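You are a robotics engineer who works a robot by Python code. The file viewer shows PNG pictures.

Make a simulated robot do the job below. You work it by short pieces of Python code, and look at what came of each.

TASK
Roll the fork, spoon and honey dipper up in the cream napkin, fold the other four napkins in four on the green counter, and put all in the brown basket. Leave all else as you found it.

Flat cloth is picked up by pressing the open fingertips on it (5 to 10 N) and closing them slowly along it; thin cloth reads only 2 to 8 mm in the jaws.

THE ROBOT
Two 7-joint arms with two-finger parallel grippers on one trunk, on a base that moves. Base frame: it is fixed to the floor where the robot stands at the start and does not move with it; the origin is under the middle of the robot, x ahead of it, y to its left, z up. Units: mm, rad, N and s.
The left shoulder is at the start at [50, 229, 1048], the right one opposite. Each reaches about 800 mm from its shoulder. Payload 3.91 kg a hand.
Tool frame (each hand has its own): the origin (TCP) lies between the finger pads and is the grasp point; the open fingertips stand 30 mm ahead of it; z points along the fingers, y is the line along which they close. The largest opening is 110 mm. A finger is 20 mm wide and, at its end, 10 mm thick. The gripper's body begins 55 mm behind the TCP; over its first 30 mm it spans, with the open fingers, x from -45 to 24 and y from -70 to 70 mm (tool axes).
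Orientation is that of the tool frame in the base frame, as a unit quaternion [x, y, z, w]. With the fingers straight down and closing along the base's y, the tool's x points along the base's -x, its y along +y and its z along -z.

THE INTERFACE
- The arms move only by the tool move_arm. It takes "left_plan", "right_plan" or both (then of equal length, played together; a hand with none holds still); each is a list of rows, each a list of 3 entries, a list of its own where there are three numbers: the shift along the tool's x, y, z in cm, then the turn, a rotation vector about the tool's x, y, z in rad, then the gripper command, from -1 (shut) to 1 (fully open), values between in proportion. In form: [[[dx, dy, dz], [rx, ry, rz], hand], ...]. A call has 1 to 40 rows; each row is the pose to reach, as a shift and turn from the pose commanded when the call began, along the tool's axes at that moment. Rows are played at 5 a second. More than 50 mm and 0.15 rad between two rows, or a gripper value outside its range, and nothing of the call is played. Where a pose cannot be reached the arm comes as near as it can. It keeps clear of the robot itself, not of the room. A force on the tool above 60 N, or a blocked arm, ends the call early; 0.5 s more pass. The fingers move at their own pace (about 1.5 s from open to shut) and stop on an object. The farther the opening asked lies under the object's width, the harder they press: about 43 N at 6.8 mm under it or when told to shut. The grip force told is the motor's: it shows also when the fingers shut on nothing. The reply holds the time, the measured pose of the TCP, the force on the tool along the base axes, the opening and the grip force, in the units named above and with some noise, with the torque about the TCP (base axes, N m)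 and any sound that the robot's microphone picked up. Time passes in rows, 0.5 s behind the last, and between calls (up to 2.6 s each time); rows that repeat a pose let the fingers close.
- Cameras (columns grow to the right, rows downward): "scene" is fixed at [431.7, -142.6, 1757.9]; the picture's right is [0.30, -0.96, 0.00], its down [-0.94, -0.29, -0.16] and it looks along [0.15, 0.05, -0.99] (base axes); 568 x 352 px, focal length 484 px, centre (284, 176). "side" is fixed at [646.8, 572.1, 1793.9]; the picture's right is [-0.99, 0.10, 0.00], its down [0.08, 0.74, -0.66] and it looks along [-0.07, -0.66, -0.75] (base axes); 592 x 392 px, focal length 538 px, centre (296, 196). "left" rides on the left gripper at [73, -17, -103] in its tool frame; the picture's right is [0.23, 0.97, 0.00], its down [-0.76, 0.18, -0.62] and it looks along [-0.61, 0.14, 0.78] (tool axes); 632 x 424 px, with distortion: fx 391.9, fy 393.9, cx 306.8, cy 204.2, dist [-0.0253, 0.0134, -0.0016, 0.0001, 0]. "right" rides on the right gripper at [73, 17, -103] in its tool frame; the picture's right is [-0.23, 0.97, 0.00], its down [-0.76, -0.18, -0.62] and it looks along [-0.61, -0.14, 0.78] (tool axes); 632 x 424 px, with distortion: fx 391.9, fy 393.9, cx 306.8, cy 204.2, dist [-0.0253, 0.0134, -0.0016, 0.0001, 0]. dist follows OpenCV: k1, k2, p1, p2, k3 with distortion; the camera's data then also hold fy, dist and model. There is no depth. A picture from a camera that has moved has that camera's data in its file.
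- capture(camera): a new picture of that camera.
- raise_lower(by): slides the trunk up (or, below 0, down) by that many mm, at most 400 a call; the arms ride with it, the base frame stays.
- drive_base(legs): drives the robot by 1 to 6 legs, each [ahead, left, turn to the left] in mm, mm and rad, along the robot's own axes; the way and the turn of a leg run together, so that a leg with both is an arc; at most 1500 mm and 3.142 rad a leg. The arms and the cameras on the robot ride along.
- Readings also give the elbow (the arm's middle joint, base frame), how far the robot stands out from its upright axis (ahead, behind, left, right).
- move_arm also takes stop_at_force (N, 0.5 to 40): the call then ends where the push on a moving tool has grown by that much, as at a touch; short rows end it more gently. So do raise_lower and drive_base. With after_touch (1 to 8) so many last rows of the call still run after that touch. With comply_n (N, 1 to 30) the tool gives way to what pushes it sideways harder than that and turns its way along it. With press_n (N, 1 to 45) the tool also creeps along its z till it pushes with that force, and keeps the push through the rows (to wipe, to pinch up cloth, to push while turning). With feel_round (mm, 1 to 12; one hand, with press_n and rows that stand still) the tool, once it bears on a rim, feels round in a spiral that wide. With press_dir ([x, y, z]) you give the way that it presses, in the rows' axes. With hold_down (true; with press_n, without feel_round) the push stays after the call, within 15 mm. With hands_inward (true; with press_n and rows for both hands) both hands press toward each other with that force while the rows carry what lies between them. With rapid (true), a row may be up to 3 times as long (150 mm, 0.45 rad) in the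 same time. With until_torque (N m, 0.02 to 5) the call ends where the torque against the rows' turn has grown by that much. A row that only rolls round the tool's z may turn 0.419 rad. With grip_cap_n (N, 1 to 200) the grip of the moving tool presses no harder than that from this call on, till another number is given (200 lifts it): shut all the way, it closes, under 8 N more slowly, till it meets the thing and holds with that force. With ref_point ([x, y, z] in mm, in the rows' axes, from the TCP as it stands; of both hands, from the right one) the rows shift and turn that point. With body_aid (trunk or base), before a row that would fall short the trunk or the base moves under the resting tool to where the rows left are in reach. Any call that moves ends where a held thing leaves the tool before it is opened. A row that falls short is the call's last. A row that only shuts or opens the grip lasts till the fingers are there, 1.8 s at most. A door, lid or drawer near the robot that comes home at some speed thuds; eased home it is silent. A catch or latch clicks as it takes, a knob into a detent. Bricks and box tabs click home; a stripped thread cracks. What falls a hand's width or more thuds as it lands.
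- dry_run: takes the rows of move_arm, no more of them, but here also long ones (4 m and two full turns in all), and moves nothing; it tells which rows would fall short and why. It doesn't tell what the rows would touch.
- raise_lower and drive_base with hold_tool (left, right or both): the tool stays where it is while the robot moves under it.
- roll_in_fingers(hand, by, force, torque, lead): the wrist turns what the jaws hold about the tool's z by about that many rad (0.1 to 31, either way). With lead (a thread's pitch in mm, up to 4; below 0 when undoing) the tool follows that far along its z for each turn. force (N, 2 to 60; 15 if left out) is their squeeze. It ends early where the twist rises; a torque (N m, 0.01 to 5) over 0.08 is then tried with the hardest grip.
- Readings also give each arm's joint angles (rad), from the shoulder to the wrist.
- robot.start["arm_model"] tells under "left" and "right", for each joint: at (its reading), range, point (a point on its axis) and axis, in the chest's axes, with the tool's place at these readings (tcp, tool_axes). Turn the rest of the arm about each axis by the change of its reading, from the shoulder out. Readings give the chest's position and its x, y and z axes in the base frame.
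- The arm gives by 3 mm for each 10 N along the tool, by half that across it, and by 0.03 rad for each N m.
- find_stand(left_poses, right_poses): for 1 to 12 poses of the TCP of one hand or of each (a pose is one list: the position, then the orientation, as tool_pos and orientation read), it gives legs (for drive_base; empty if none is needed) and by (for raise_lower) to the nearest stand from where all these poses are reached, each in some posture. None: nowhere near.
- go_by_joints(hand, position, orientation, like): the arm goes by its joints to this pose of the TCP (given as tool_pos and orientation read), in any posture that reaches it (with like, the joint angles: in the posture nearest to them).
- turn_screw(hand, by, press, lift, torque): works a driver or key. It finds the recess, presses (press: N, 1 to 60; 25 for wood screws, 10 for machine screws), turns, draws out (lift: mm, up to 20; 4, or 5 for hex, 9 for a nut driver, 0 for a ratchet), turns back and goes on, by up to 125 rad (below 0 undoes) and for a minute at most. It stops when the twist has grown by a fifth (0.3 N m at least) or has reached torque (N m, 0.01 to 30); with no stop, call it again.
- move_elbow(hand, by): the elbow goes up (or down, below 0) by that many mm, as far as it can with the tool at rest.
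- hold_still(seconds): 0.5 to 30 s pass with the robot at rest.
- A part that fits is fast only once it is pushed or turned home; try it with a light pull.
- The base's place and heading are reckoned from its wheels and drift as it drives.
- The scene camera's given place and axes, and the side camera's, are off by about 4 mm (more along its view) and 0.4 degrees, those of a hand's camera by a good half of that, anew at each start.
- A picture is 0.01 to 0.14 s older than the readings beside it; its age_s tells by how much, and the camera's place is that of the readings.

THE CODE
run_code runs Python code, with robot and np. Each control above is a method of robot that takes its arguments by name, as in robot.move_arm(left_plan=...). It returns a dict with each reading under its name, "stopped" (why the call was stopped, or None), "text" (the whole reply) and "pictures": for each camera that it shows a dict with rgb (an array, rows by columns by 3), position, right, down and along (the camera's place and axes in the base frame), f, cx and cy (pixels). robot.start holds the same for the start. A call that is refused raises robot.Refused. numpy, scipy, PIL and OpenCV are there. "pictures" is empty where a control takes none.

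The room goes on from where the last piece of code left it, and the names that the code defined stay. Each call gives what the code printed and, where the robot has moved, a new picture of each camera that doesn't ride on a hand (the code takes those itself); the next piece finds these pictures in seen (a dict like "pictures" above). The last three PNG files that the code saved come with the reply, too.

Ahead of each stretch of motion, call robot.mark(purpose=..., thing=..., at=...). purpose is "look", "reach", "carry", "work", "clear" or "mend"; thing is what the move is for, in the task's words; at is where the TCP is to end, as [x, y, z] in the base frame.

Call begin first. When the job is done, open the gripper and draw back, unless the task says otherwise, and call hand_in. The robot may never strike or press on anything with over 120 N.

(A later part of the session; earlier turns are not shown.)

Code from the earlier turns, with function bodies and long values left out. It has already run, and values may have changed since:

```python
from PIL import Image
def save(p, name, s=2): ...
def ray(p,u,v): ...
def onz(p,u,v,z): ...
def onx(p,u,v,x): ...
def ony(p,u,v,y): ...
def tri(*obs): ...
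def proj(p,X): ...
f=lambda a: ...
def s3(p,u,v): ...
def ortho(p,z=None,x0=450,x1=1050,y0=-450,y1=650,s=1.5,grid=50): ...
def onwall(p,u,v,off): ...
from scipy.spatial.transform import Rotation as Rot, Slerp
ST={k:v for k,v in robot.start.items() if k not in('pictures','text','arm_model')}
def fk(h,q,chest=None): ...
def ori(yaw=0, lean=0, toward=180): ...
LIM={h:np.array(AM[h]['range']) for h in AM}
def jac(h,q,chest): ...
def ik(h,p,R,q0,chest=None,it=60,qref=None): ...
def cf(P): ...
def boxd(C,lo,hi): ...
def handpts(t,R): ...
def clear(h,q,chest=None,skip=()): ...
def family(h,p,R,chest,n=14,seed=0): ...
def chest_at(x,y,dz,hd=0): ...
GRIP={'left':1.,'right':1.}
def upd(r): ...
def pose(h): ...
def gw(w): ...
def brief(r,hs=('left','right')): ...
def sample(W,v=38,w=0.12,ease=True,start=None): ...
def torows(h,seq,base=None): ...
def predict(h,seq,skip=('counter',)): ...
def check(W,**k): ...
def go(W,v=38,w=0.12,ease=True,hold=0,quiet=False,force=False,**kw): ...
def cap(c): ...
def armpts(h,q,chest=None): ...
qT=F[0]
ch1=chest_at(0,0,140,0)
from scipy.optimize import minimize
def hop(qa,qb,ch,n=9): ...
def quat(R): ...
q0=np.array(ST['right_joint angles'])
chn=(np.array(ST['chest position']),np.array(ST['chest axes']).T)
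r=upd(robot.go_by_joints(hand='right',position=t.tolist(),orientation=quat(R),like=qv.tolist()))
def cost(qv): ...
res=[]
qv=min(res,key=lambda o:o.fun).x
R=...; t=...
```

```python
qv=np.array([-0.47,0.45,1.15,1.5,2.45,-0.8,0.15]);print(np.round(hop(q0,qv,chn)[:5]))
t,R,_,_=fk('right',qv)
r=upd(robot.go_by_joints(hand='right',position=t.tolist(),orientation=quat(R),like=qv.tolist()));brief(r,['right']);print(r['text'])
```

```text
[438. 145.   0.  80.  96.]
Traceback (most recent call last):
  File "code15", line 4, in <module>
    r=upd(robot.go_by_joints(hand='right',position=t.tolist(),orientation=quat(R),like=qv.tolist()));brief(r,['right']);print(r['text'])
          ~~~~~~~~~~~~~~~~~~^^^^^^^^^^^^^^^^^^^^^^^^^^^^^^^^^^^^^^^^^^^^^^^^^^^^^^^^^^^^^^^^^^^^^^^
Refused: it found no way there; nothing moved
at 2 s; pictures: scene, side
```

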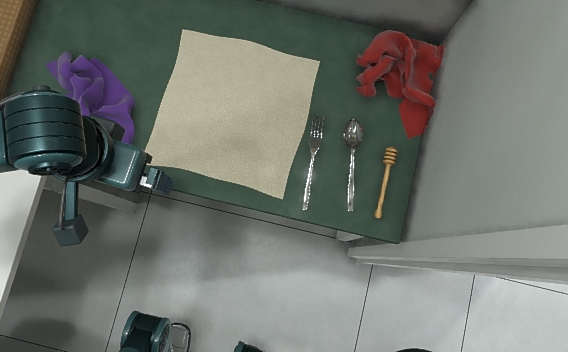

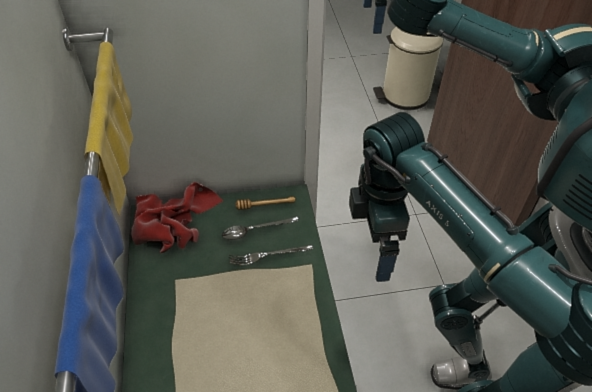

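```python
def jseq(qs,n):
    out=[]
    for a,b in zip(qs[:-1],qs[1:]):
        for s in np.linspace(0,1,n+1)[1:]:
            t,R,_,_=fk('right',a+(b-a)*s);out.append((t,R,1))
    return out
def dry(h,seq): return robot.dry_run(**{h+'_plan':torows(h,seq)})['text']
tT,RT,_,_=fk('right',qT)
print('direct',dry('right',[(tT,RT,1)]))
for qv in ([-0.47,0.45,1.15,1.5,2.45,-0.8,0.15],[-0.42,0.3,0.45,2.1,1.75,-0.05,1.4],[0.3,0.5,0.9,1.3,1.5,0,1.2]):
    seq=jseq([q0,np.array(qv),qT],14)
    print(qv,predict('right',seq));print(dry('right',seq))
    for yw in(90,-90):
        print('   yaw',yw,dry('right',seq+[(tT,ori(13+yw,22),1)]))
```

```text
direct right hand would fall short: row 1 (row 1: the arm would meet the robot's body; short by 93.0 mm and 0.105 rad; another posture of the arm reaches the last pose; with body_aid the robot looks for a place from which the rows are in reach)
[-0.47, 0.45, 1.15, 1.5, 2.45, -0.8, 0.15] {'clear': (32, 'frame', 'hand', 21), 'ikerr': np.float64(0.1), 'lim': np.float64(0.19), 'q': [0.43, 0.96, -0.62, 2.32, 0.8, -1.6, 0.72], 'el': [142.0, -477.0, 1025.0]}
right hand would fall short: row 26, 27, 28 (row 26: the arm would meet the robot's body; short by 11.0 mm and 0.175 rad; another posture of the arm reaches the last pose; with body_aid the robot looks for a place from which the rows are in reach)
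   yaw 90 right hand would fall short: row 26, 27, 28, 29 (row 26: the arm would meet the robot's body; short by 11.0 mm and 0.175 rad; another posture of the arm reaches the last pose; with body_aid the robot looks for a place from which the rows are in reach)
   yaw -90 right hand would fall short: row 26, 27, 28, 29 (row 26: the arm would meet the robot's body; short by 11.0 mm and 0.175 rad; another posture of the arm reaches the last pose; with body_aid the robot looks for a place from which the rows are in reach)
[-0.42, 0.3, 0.45, 2.1, 1.75, -0.05, 1.4] {'clear': (42, 'frame', 'hand', 17), 'ikerr': np.float64(0.0), 'lim': np.float64(0.19), 'q': [0.95, 1.16, -1.24, 2.32, 0.91, -1.35, 0.93], 'el': [169.0, -506.0, 1111.0]}
right hand would fall short: row 13, 14, 15, 16, 17, 18, 19, 20, 21, 22, 23, 24, 25, 26, 27, 28 (row 13: joint 3, 6 at its end (1 is at the shoulder); short by 6.0 mm and 0.384 rad; another posture of the arm reaches the last pose; with body_aid the robot looks for a place from which the rows are in reach)
   yaw 90 right hand would fall short: row 13, 14, 15, 16, 17, 18, 19, 20, 21, 22, 23, 24, 25, 26, 27, 28, 29 (row 13: joint 3, 6 at its end (1 is at the shoulder); short by 6.0 mm and 0.384 rad; another posture of the arm reaches the last pose; with body_aid the robot looks for a place from which the rows are in reach)
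   yaw -90 right hand would fall short: row 13, 14, 15, 16, 17, 18, 19, 20, 21, 22, 23, 24, 25, 26, 27, 28, 29 (row 13: joint 3, 6 at its end (1 is at the shoulder); short by 6.0 mm and 0.384 rad; another posture of the arm reaches the last pose; with body_aid the robot looks for a place from which the rows are in reach)
[0.3, 0.5, 0.9, 1.3, 1.5, 0, 1.2] {'clear': (-27, 'frame', 'hand', 18), 'ikerr': np.float64(0.1), 'lim': np.float64(0.19), 'q': [0.7, 1.1, -0.95, 2.32, 0.87, -1.45, 0.85], 'el': [158.0, -498.0, 1077.0]}
right hand would fall short: row 16 (row 16: the arm is stretched; short by 48.0 mm and 3.787 rad; another posture of the arm reaches the last pose; with body_aid the robot looks for a place from which the rows are in reach)
   yaw 90 right hand would fall short: row 16 (row 16: the arm is stretched; short by 48.0 mm and 3.787 rad; another posture of the arm reaches the last pose; with body_aid the robot looks for a place from which the rows are in reach)
   yaw -90 right hand would fall short: row 16 (row 16: the arm is stretched; short by 48.0 mm and 3.787 rad; another posture of the arm reaches the last pose; with body_aid the robot looks for a place from which the rows are in reach)
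at 2 s; pictures: scene, side
```

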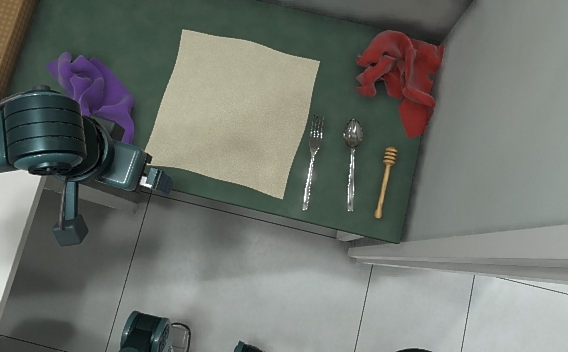

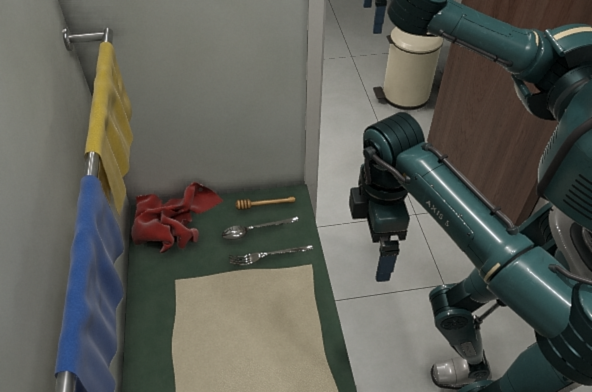

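```python
for p,R in [((250,-480,950),ori(13,22)),((230,-560,930),ori(0,10)),((200,-620,900),ori(0,0))]:
    F=[q for q in family('right',p,R,chn,16) if q[5]<0 and q[2]<0]
    F.sort(key=lambda q:abs(fk('right',q)[2][3][2]-1030))
    if not F: print('none');continue
    q=F[0];print(p,q.round(2),fk('right',q)[2][3].round(),np.round(hop(q0,q,chn)[:5]))
    try:
        r=upd(robot.go_by_joints(hand='right',position=list(p),orientation=quat(R),like=q.tolist()));brief(r,['right']);print(r['text']);break
    except robot.Refused as e: print(e)
```

```text
(250, -480, 950) [ 1.71  2.22 -1.88  2.29  1.34 -1.09 -0.12] [-120. -488. 1159.] [2036.  675.    0.   25.  108.]
t 15.4 stopped None
  right [ 249.7 -480.   949.5] z [ 0.37 -0.   -0.93] F [0.4, 0.6, 0.1] open 110.0 gf 0.0 el [-116. -492. 1182.] q [ 1.58  2.2  -1.82  2.29  1.36 -1.02 -0.1 ] (210, 'frame', 'hand')
clock: 15.4
left_tool_pos: [471.9, 91.2, 1148.2]
left_orientation: [0.001, 1.0, -0.003, 0.003]
left_force: [-0.1, 0.0, 0.0]
left_ft_torque: [0.0, -0.01, 0.0]
left_opening: 110.0
left_grip_force: 0.0
left_joint angles: [1.937, 0.454, -1.604, 1.532, 1.895, -1.702, 1.094]
left_elbow: [317.8, 347.0, 1291.1]
right_tool_pos: [249.7, -480.0, 949.5]
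right_orientation: [-0.11, 0.976, -0.022, 0.187]
right_force: [0.4, 0.6, 0.1]
right_ft_torque: [-0.09, 0.06, -0.03]
right_opening: 110.0
right_grip_force: 0.0
right_joint angles: [1.58, 2.197, -1.817, 2.288, 1.358, -1.018, -0.098]
right_elbow: [-115.9, -492.0, 1182.0]
trunk travel left (down, up): [-408.0, 95.0]
robot x, y, heading: [-3.5, 1.2, -0.003]
stands out: [520.0, 300.0, 410.0, 550.0]
chest position: [0.1, -0.2, 1188.2]
chest axes: [[1.0, 0.0, -0.0001], [0.0, 1.0, 0.0], [0.0001, 0.0, 1.0]]
at 15 s; pictures: scene, side
```

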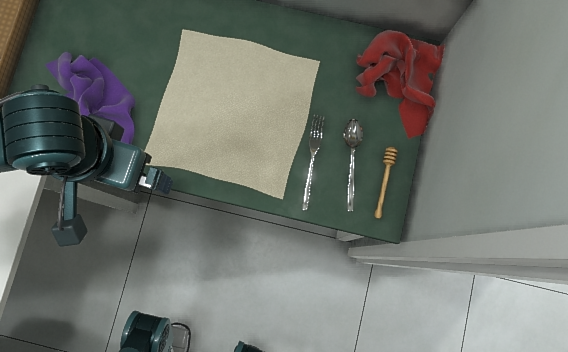

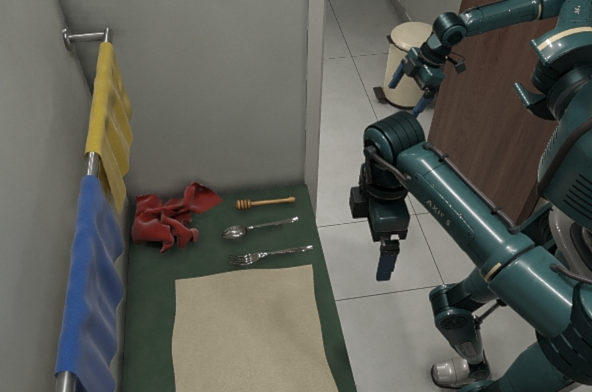

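```python
W={'right':[(tT,RT,gw(36))]}
check(W);r=go(W)
```

```text
right 9 rows {'clear': (84, 'frame', 'hand', 7), 'ikerr': np.float64(0.0), 'lim': np.float64(0.08), 'q': [1.6, 1.15, -1.96, 2.32, 0.96, -1.14, 1.1], 'el': [193.0, -505.0, 1185.0]}
dry: every row is in reach
t 17.7 stopped None
  right [ 386.3 -234.   926.1] z [ 0.38  0.04 -0.93] F [0.2, 0.9, -0.2] open 36.3 gf 0.0 el [ 193. -505. 1185.] q [ 1.6   1.15 -1.95  2.33  0.95 -1.15  1.11] (88, 'frame', 'hand')
  * right joints allow a turn about the tool's z of [1.92, -4.189]
at 18 s; pictures: scene, side
```

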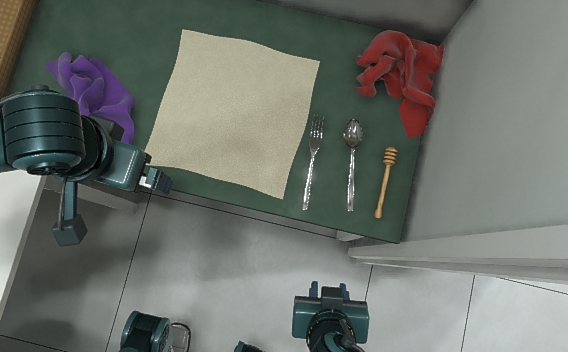

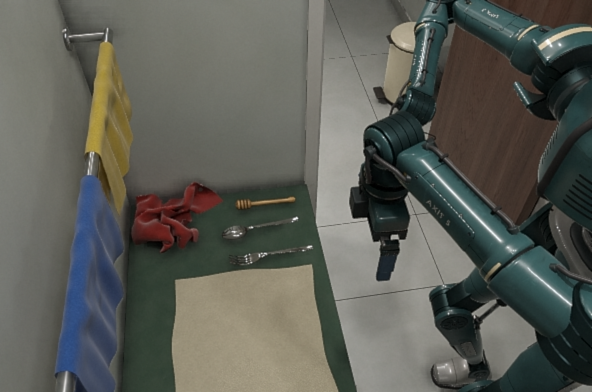

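```python
def avg(c,n=4):
    ps=[cap(c) for i in range(n)];p=dict(ps[-1]);p['rgb']=np.mean([q['rgb'] for q in ps],0).round().astype(np.uint8);return p
S0=avg('scene',6);D0=avg('side',6)
print(onz(S0,120,340,480).round(),onz(S0,190,340,480).round())
r=upd(robot.move_elbow(hand='right',by=-195));brief(r,['right'])
if ST['right_elbow'][2]<1040:
    r=upd(robot.drive_base(legs=[[222,128,-0.122]]));brief(r);print(ST['chest position'],ST['chest axes'],ST['robot x, y, heading'],ST['stands out'])
    p=cap('right');save(p,'a.png',2);save(cap('left'),'b.png',2)
```

```text
[101. 191. 480.] [154.  21. 480.]
t 20.2 stopped None
  right [ 385.9 -234.3  925.5] z [ 0.38  0.05 -0.93] F [0.3, 0.9, -0.3] open 36.3 gf 0.1 el [ 134. -460.  998.] q [ 0.33  0.87 -0.49  2.33  0.74 -1.68  0.64] (87, 'frame', 'hand')
t 22.2 stopped None
  left [ 706.1  147.1 1148.3] z [ 0.   -0.01 -1.  ] F [0.0, -0.2, -0.1] open 110.0 gf 0.0 el [ 585.  420. 1291.] q [ 1.94  0.45 -1.6   1.53  1.9  -1.7   1.09] (70, 'rail', 'hand')
  right [ 581.3 -165.3  925.7] z [ 0.38  0.   -0.93] F [0.4, 0.7, -0.2] open 36.3 gf 0.0 el [ 303. -358.  998.] q [ 0.33  0.87 -0.49  2.33  0.74 -1.68  0.64] (80, 'frame', 'fore')
[226.4, 114.6, 1188.2] [[0.9924, -0.123, 0.0002], [0.123, 0.9924, 0.0001], [-0.0002, -0.0001, 1.0]] [229.3, 111.3, -0.122] [520.0, 300.0, 410.0, 530.0]
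at 22 s; pictures: scene, side, a.png, b.png
```

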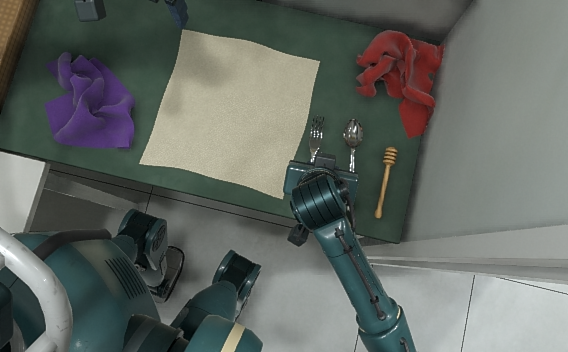

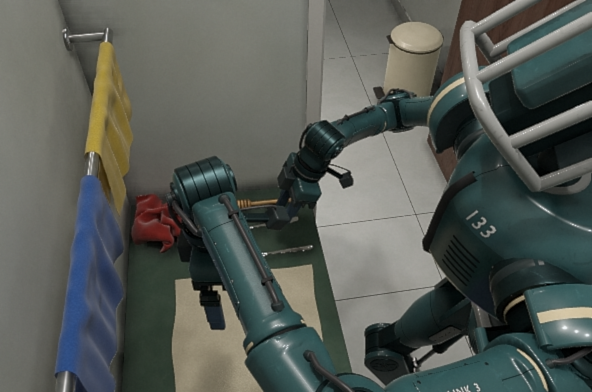

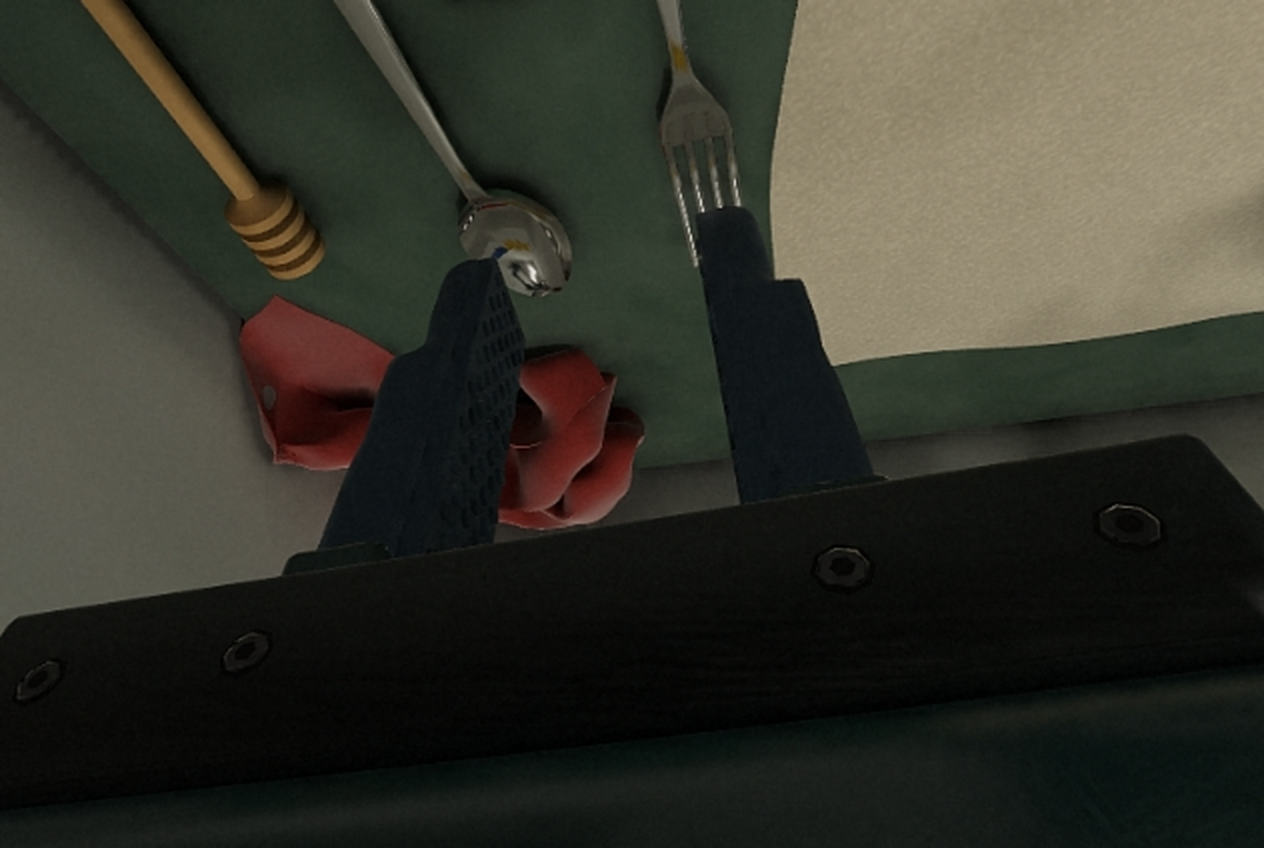

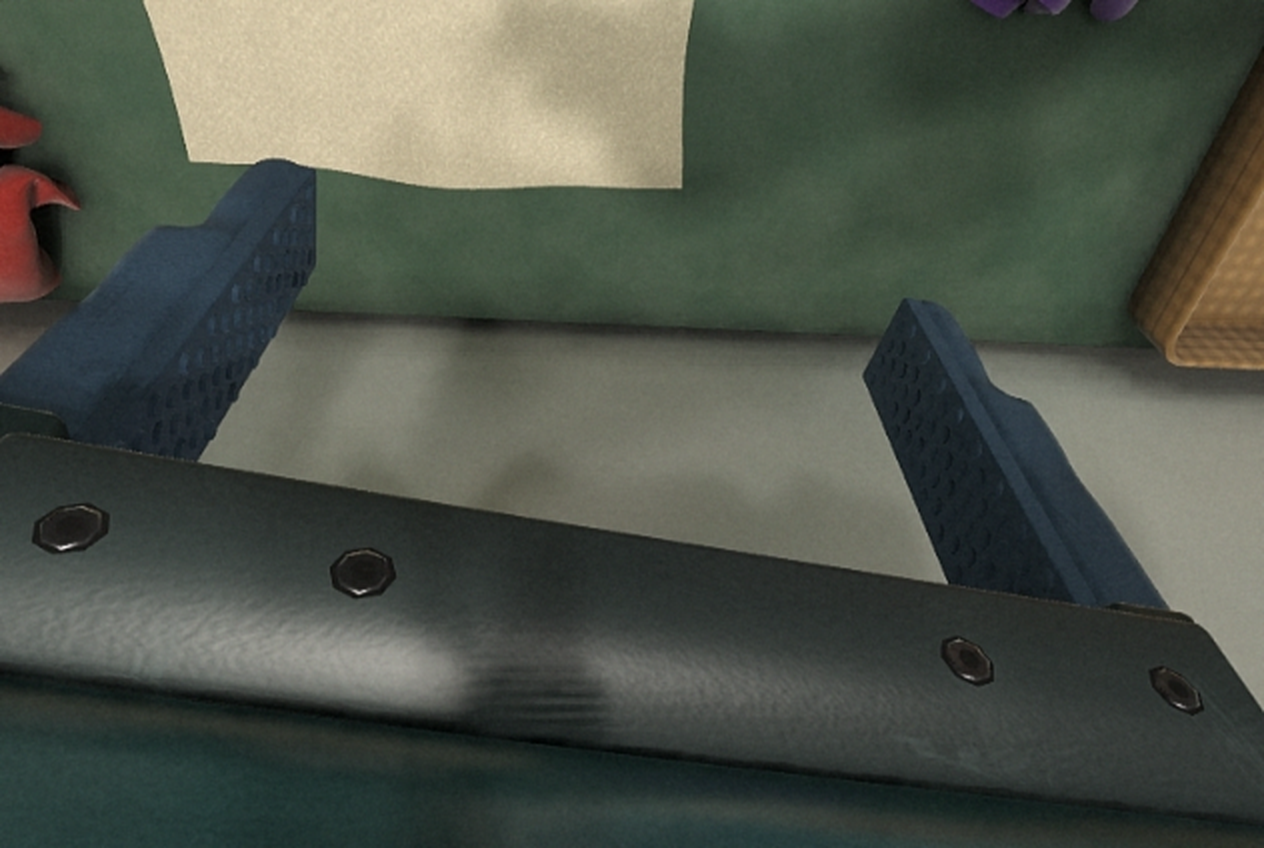

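```python
PR=avg('right');PL=avg('left');S1=avg('scene')
kw=dict(x0=500,x1=980,y0=-380,y1=-20,s=2.3,grid=25)
a=np.concatenate([ortho(PR,785,**kw),ortho(S0,785,**kw)],1);Image.fromarray(a).save('a.png')
Image.fromarray(ortho(PL,783,x0=600,x1=1050,y0=-250,y1=750)).save('b.png')
Image.fromarray(ortho(S1,790,x0=470,x1=760,y0=170,y1=520,s=4,grid=25)).save('c.png')
```

```text
at 22 s; pictures: a.png, b.png, c.png
```

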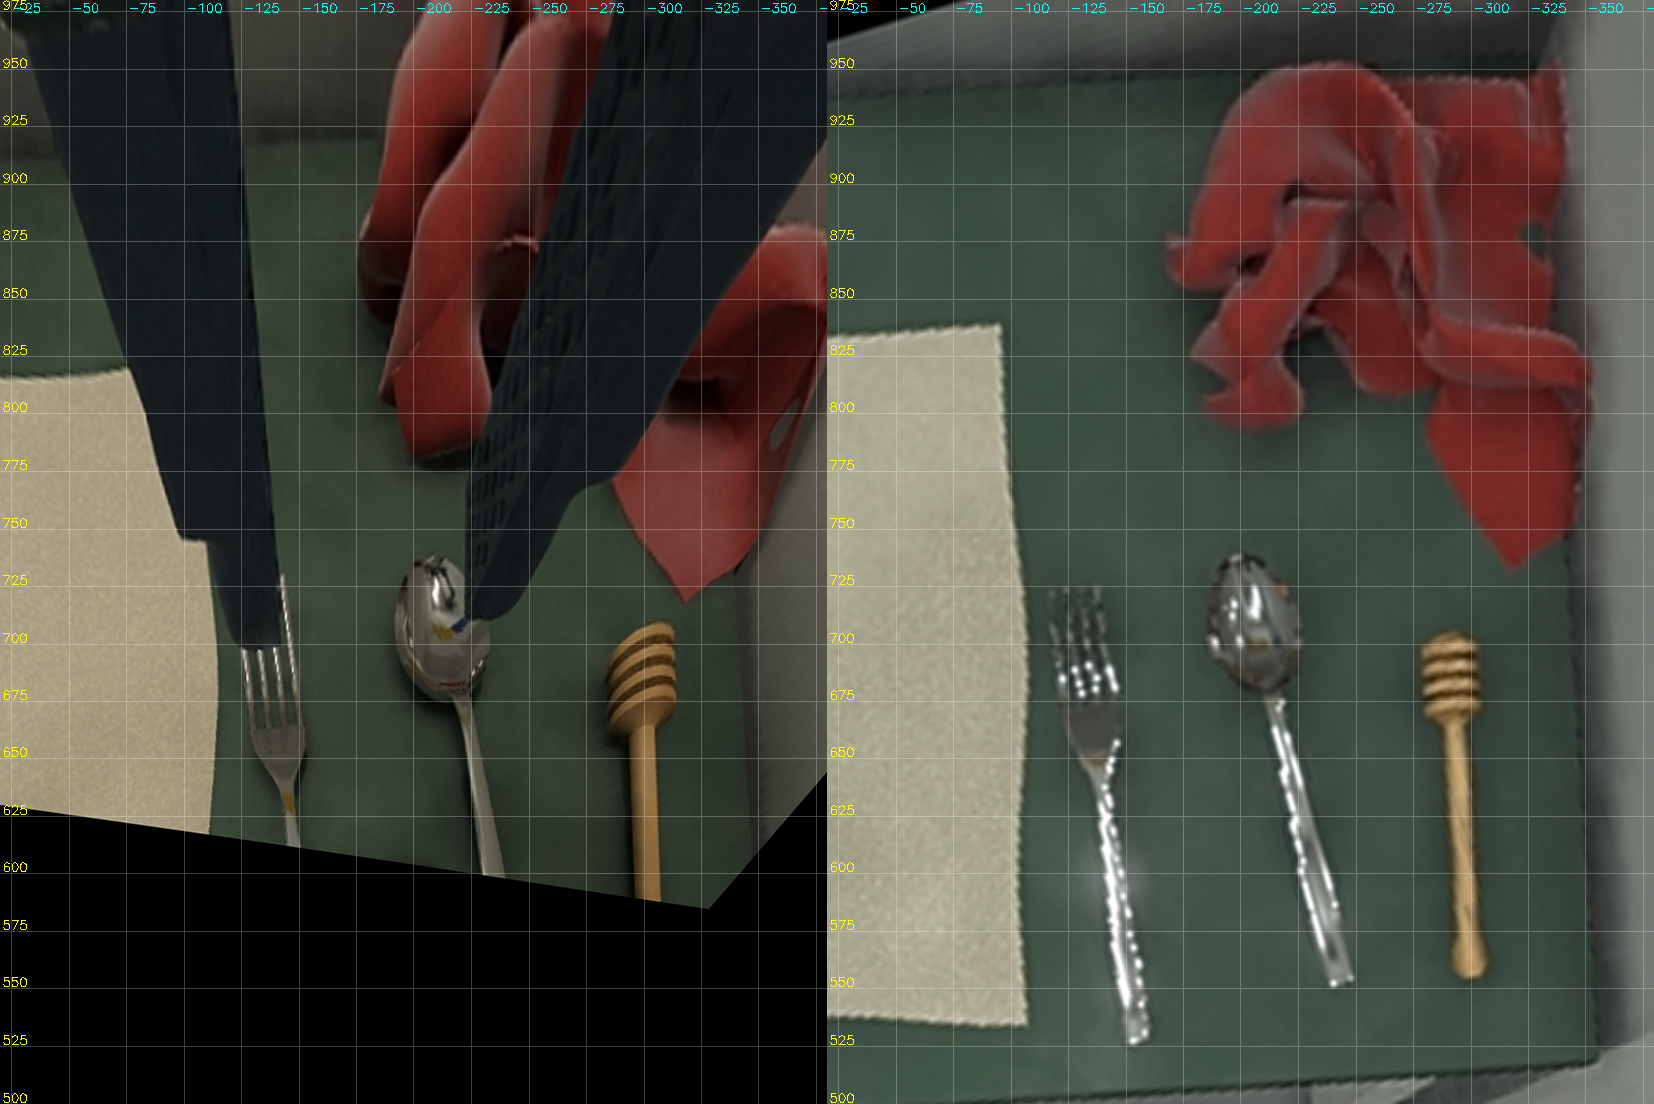

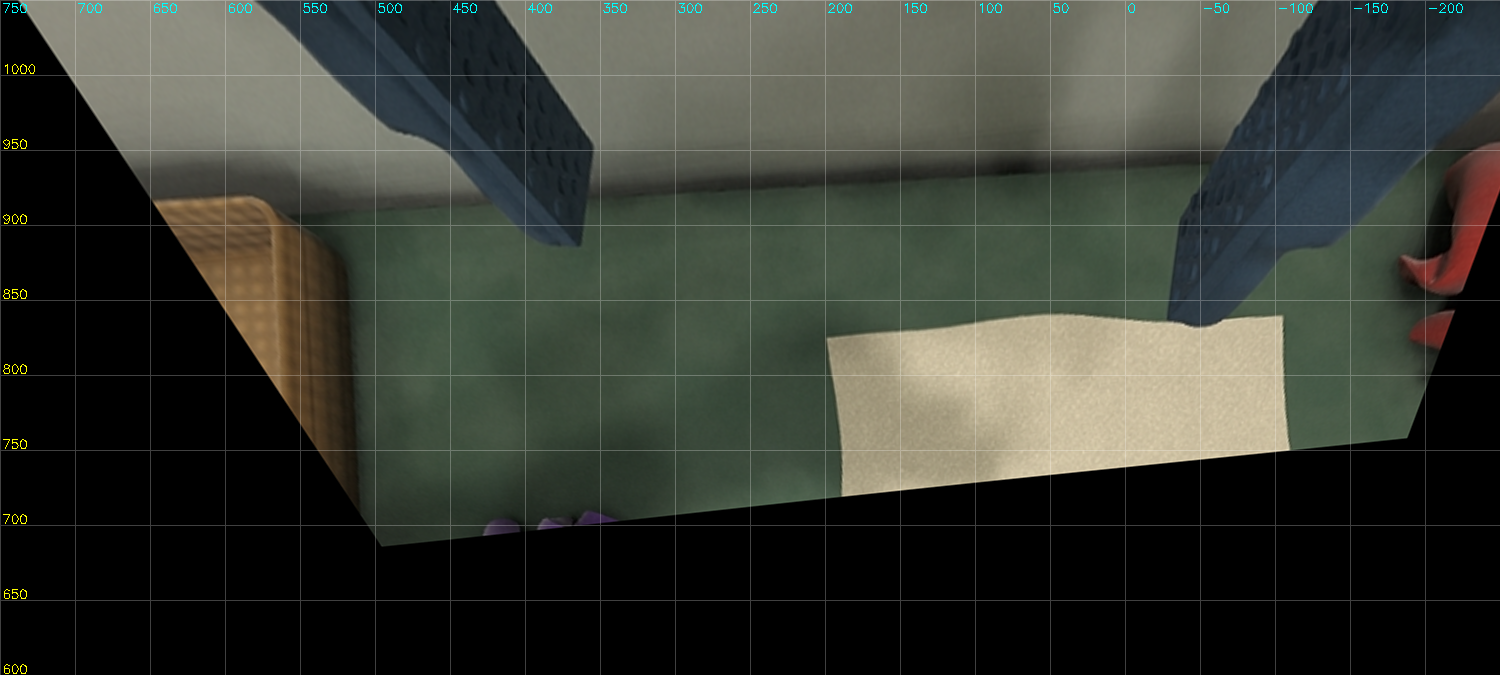

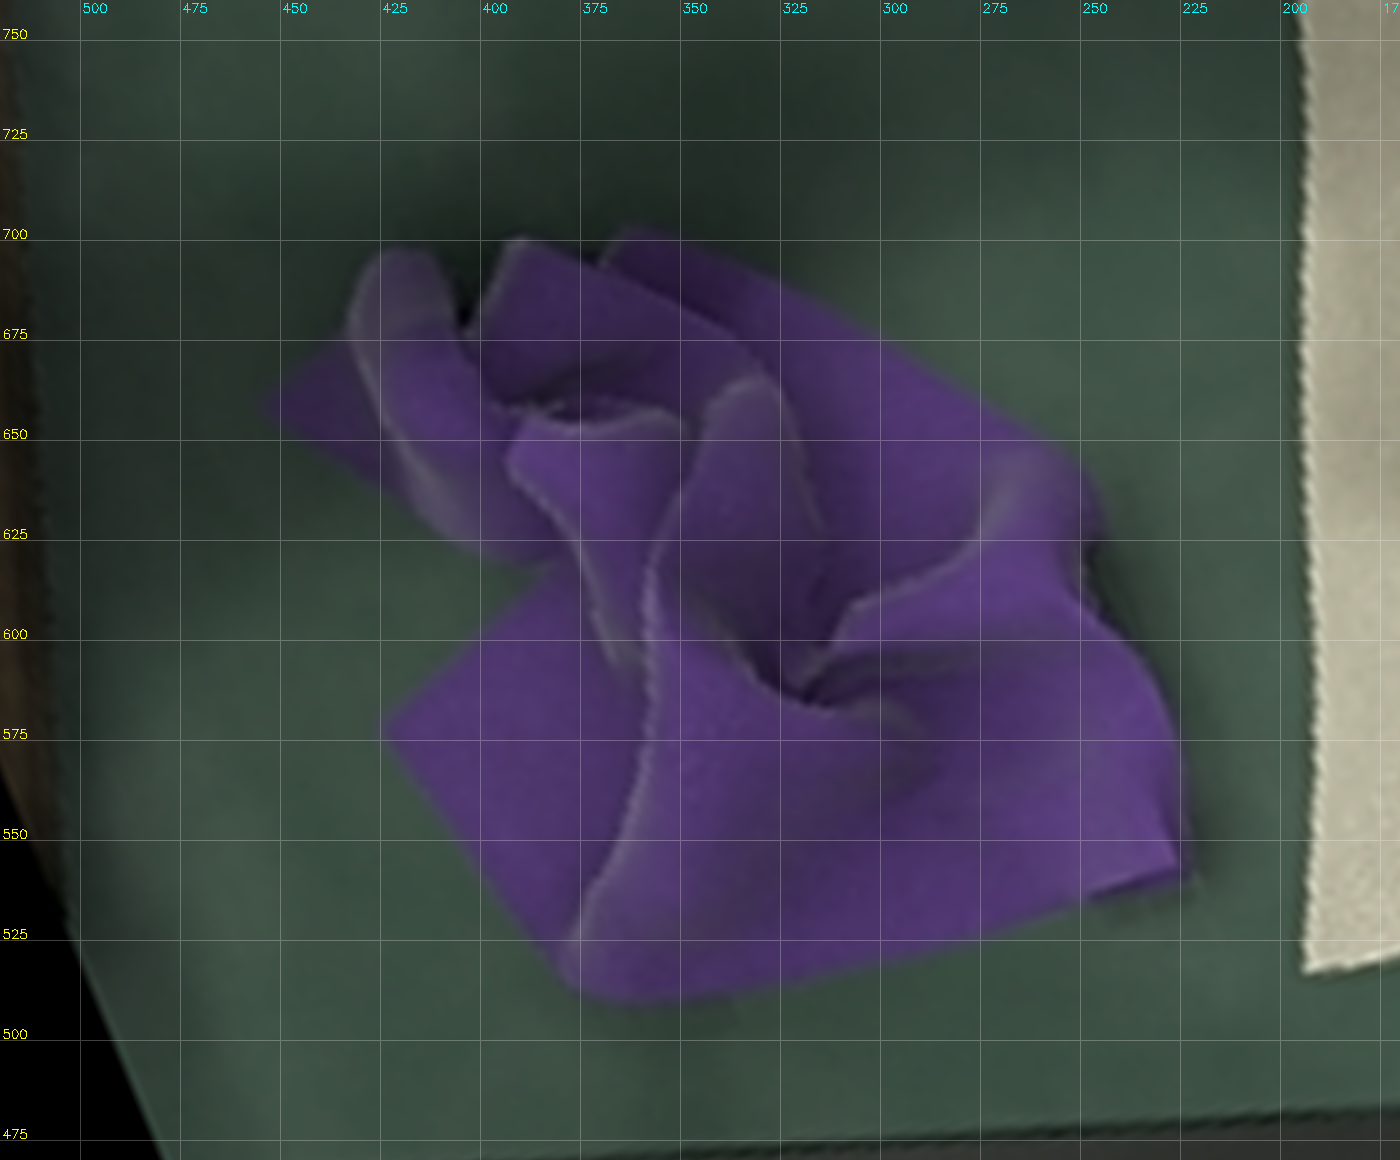

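```python
def tip(p,R): return np.array(p,float)-30*R[:,2]
def tippos(h): p,R=pose(h);return p+30*R[:,2]
def touch(hs,depth=25,f=3,step=2.5,**kw):
    plan={}
    for h in hs:
        p,R=pose(h);n=int(np.ceil(depth/step))
        plan[h+'_plan']=torows(h,[(p-[0,0,step*(i+1)],R,GRIP[h]) for i in range(n)])
    r=upd(robot.move_arm(**plan,stop_at_force=f,**kw));brief(r,hs);print('  tips',[tippos(h).round(1) for h in hs]);return r
Rs=ori(13.5,22,193.5)
robot.mark(purpose='reach',thing='spoon',at=tip([645,-226,786],Rs).tolist())
W={'right':[(tip([632,-224,835],Rs),Rs,gw(32)),(tip([645,-226,797],Rs),Rs)]}
check(W);r=go(W)
p=cap('right');save(p,'a.png',2)
```

```text
right 6 rows {'clear': (32, 'frame', 'fore', 4), 'ikerr': np.float64(0.1), 'lim': np.float64(0.23), 'q': [0.25, 0.88, -0.49, 1.89, 0.81, -1.26, 0.21], 'el': [286.0, -358.0, 994.0]}
dry: every row is in reach
t 24.0 stopped None
  right [ 635.2 -228.6  824.2] z [ 0.36  0.09 -0.93] F [0.3, 1.1, 0.2] open 33.5 gf 0.0 el [ 287. -358.  994.] q [ 0.25  0.88 -0.49  1.89  0.81 -1.26  0.21] (31, 'frame', 'fore')
  * right joints allow a turn about the tool's z of [3.491, -3.491]
at 24 s; pictures: scene, side, a.png
```

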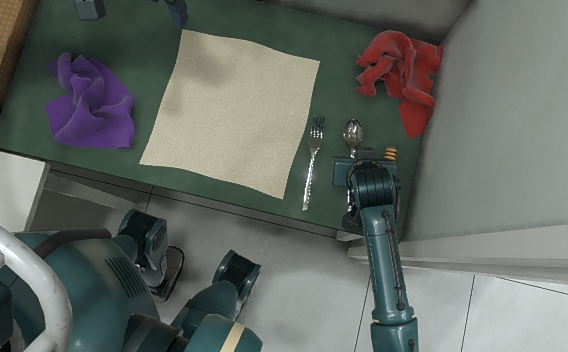

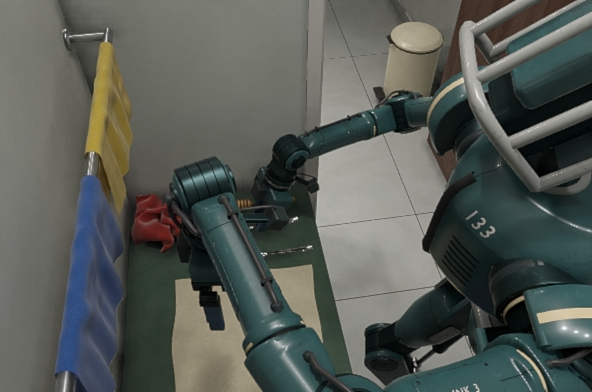

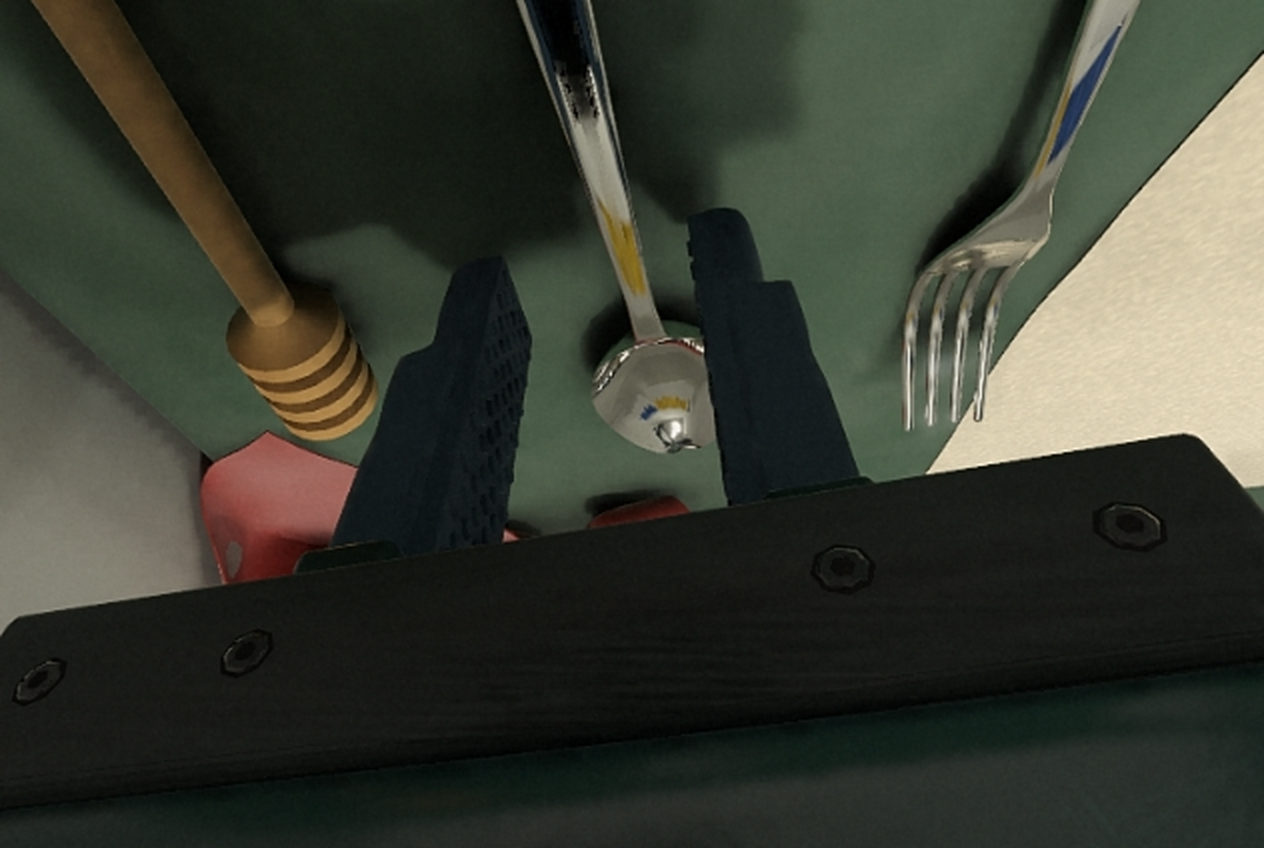

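```python
p,R=pose('right')
seq=[(p+[0,min(i,2)*0.9,-2.5*i],R,GRIP['right']) for i in range(1,11)]
r=upd(robot.move_arm(right_plan=torows('right',seq),stop_at_force=3));brief(r,['right']);print(tippos('right'))
PR2=cap('right');save(PR2,'a.png',2)
```

```text
t 26.1 stopped stopped in row 8 (right hand): the force on the tool changed by as much as was asked; the commanded pose now lies on the row's line, as far along as the tool got
  right [ 634.2 -226.6  809.6] z [ 0.36  0.09 -0.93] F [-0.2, 1.2, 1.0] open 33.5 gf 0.1 el [ 286. -354.  989.] q [ 0.24  0.86 -0.51  1.86  0.79 -1.23  0.2 ] (34, 'frame', 'fore')
  * right joints allow a turn about the tool's z of [3.491, -3.491]
  * stopped in row 8 (right hand) the force on the tool changed by as much as was asked; the commanded pose now lies on the row's line, as far along as the tool got
[ 645.03841857 -223.94589791  781.75247901]
at 26 s; pictures: scene, side, a.png
```

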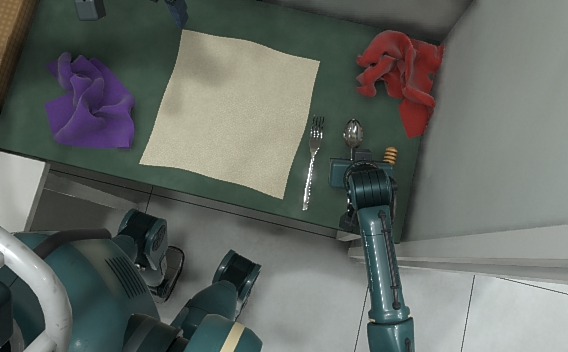

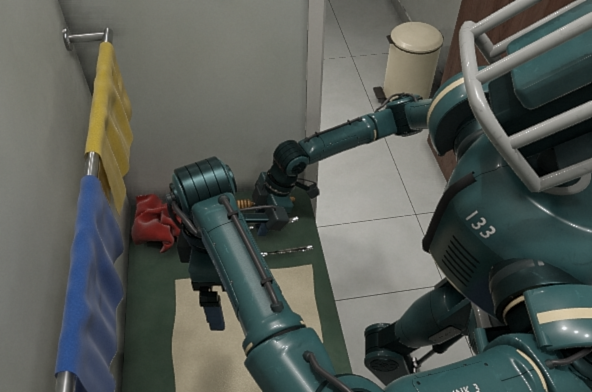

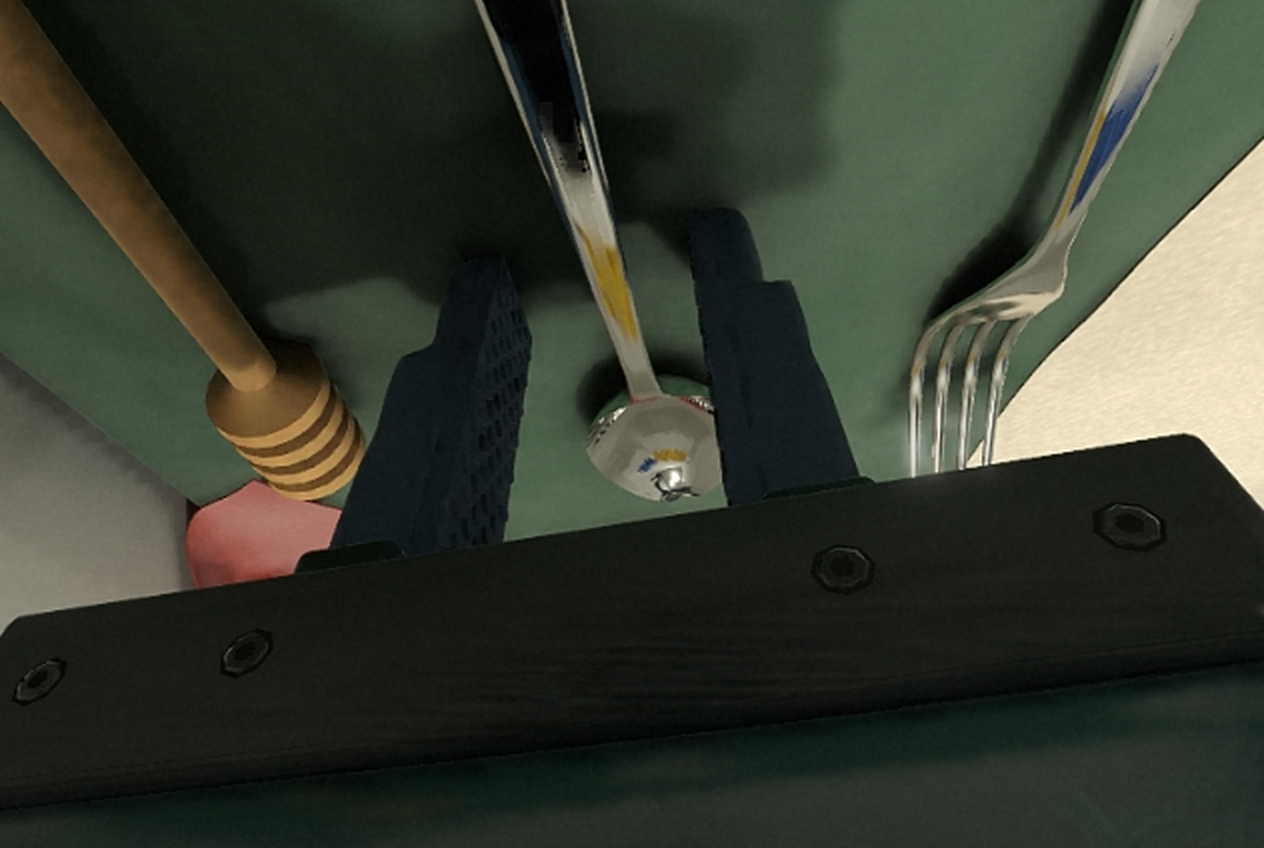

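```python
ZT=778.5
def grip(hs,g,rows=2,dz=0,**kw):
    hs=[hs] if isinstance(hs,str) else hs
    plan={}
    for h in hs:
        gg=g[h] if isinstance(g,dict) else g
        plan[h+'_plan']=[[(pose(h)[1].T@np.array([0,0,dz])/10).tolist(),[0,0,0],gg]]*rows;GRIP[h]=gg
    r=upd(robot.move_arm(**plan,**kw));brief(r,hs);return r
r=grip('right',-1,rows=4,dz=1.5)
Rp=ori(92,22,272)
if 3<ST['right_opening']<14:
    robot.mark(purpose='carry',thing='spoon',at=tip([632,38,786],Rp).tolist())
    p,R=pose('right')
    W={'right':[(p+[0,8,35],None),(tip([640,-90,850],ori(55,22,235)),ori(55,22,235)),(tip([632,32,820],Rp),Rp),(tip([632,38,787],Rp),Rp)]}
    check(W);r=go(W,v=[25,38,38,14])
    save(cap('right'),'a.png',2)
```

```text
t 27.0 stopped None
  right [ 634.2 -226.6  810.6] z [ 0.36  0.09 -0.93] F [0.3, 1.2, 0.2] open 5.9 gf 43.0 el [ 286. -354.  989.] q [ 0.24  0.86 -0.51  1.87  0.79 -1.23  0.2 ] (34, 'frame', 'fore')
  * left_mean force [0.01, -0.11, -0.07]
  * right_mean force [0.33, 1.13, 0.16]
  * right joints allow a turn about the tool's z of [3.491, -3.491]
right 15 rows {'clear': (34, 'frame', 'fore', 0), 'ikerr': np.float64(0.0), 'lim': np.float64(0.49), 'q': [0.65, 0.42, -0.98, 1.67, 1.03, -1.44, -0.8], 'el': [418.0, -251.0, 964.0]}
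dry: every row is in reach
t 30.8 stopped None
  right [633.3  26.  815.1] z [-0.01  0.37 -0.93] F [-0.1, 0.9, 0.4] open 5.6 gf 42.9 el [ 419. -251.  965.] q [ 0.65  0.42 -0.98  1.66  1.03 -1.44 -0.8 ] (69, 'frame', 'upper')
  * right joints allow a turn about the tool's z of [3.665, -2.269]
at 31 s; pictures: scene, side, a.png
```

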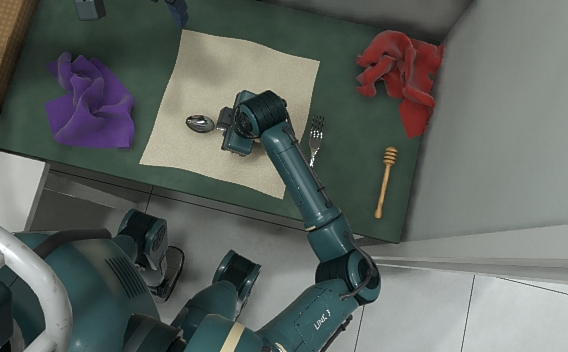

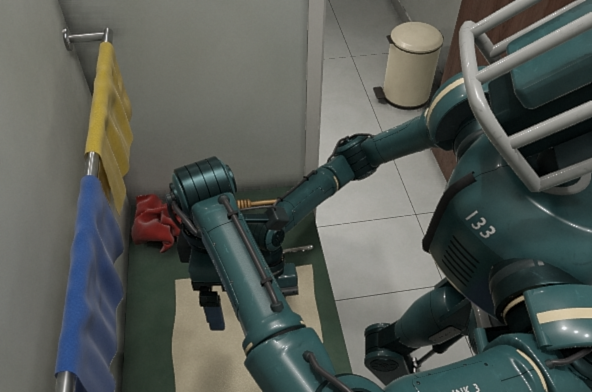

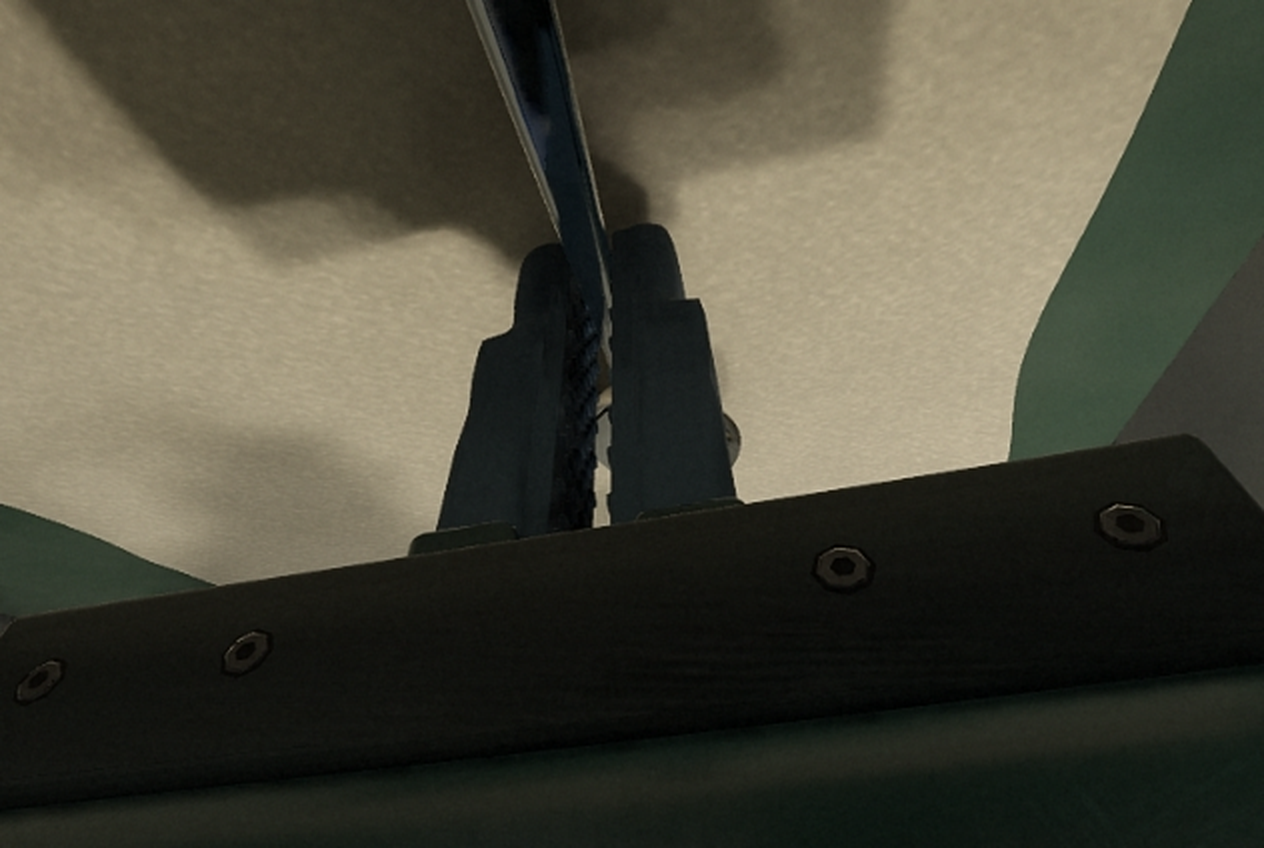

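```python
robot.mark(purpose='clear',thing='spoon',at=tip([632,38,786],Rp).tolist())
r=grip('right',gw(30),rows=2,dz=-1.5)
Rf=ori(8,22,188)
robot.mark(purpose='reach',thing='fork',at=tip([615,-144.5,783.5],Rf).tolist())
p,R=pose('right')
W={'right':[(p+[0,-8,35],None),(tip([620,-70,845],ori(50,22,230)),ori(50,22,230)),(tip([610,-143,820],Rf),Rf),(tip([615,-144.5,784],Rf),Rf)]}
check(W);r=go(W,v=[25,38,38,14])
save(cap('right'),'a.png',2)
```

```text
t 31.4 stopped None
  right [633.3  26.4 814.2] z [-0.01  0.37 -0.93] F [-0.2, 0.9, 0.9] open 29.8 gf 0.1 el [ 419. -251.  964.] q [ 0.65  0.42 -0.98  1.66  1.03 -1.44 -0.8 ] (69, 'frame', 'upper')
  * right joints allow a turn about the tool's z of [3.665, -2.269]
right 16 rows {'clear': (54, 'frame', 'upper', 2), 'ikerr': np.float64(0.0), 'lim': np.float64(0.36), 'q': [0.21, 0.75, -0.63, 2.05, 0.54, -1.37, 0.52], 'el': [288.0, -328.0, 962.0]}
dry: every row is in reach
t 35.4 stopped None
  right [ 603.  -146.1  810.6] z [ 0.37  0.05 -0.93] F [0.2, 1.2, 0.1] open 29.8 gf 0.0 el [ 286. -327.  961.] q [ 0.2   0.75 -0.62  2.05  0.54 -1.37  0.52] (95, 'frame', 'fore')
  * right joints allow a turn about the tool's z of [2.618, -4.014]
at 35 s; pictures: scene, side, a.png
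```

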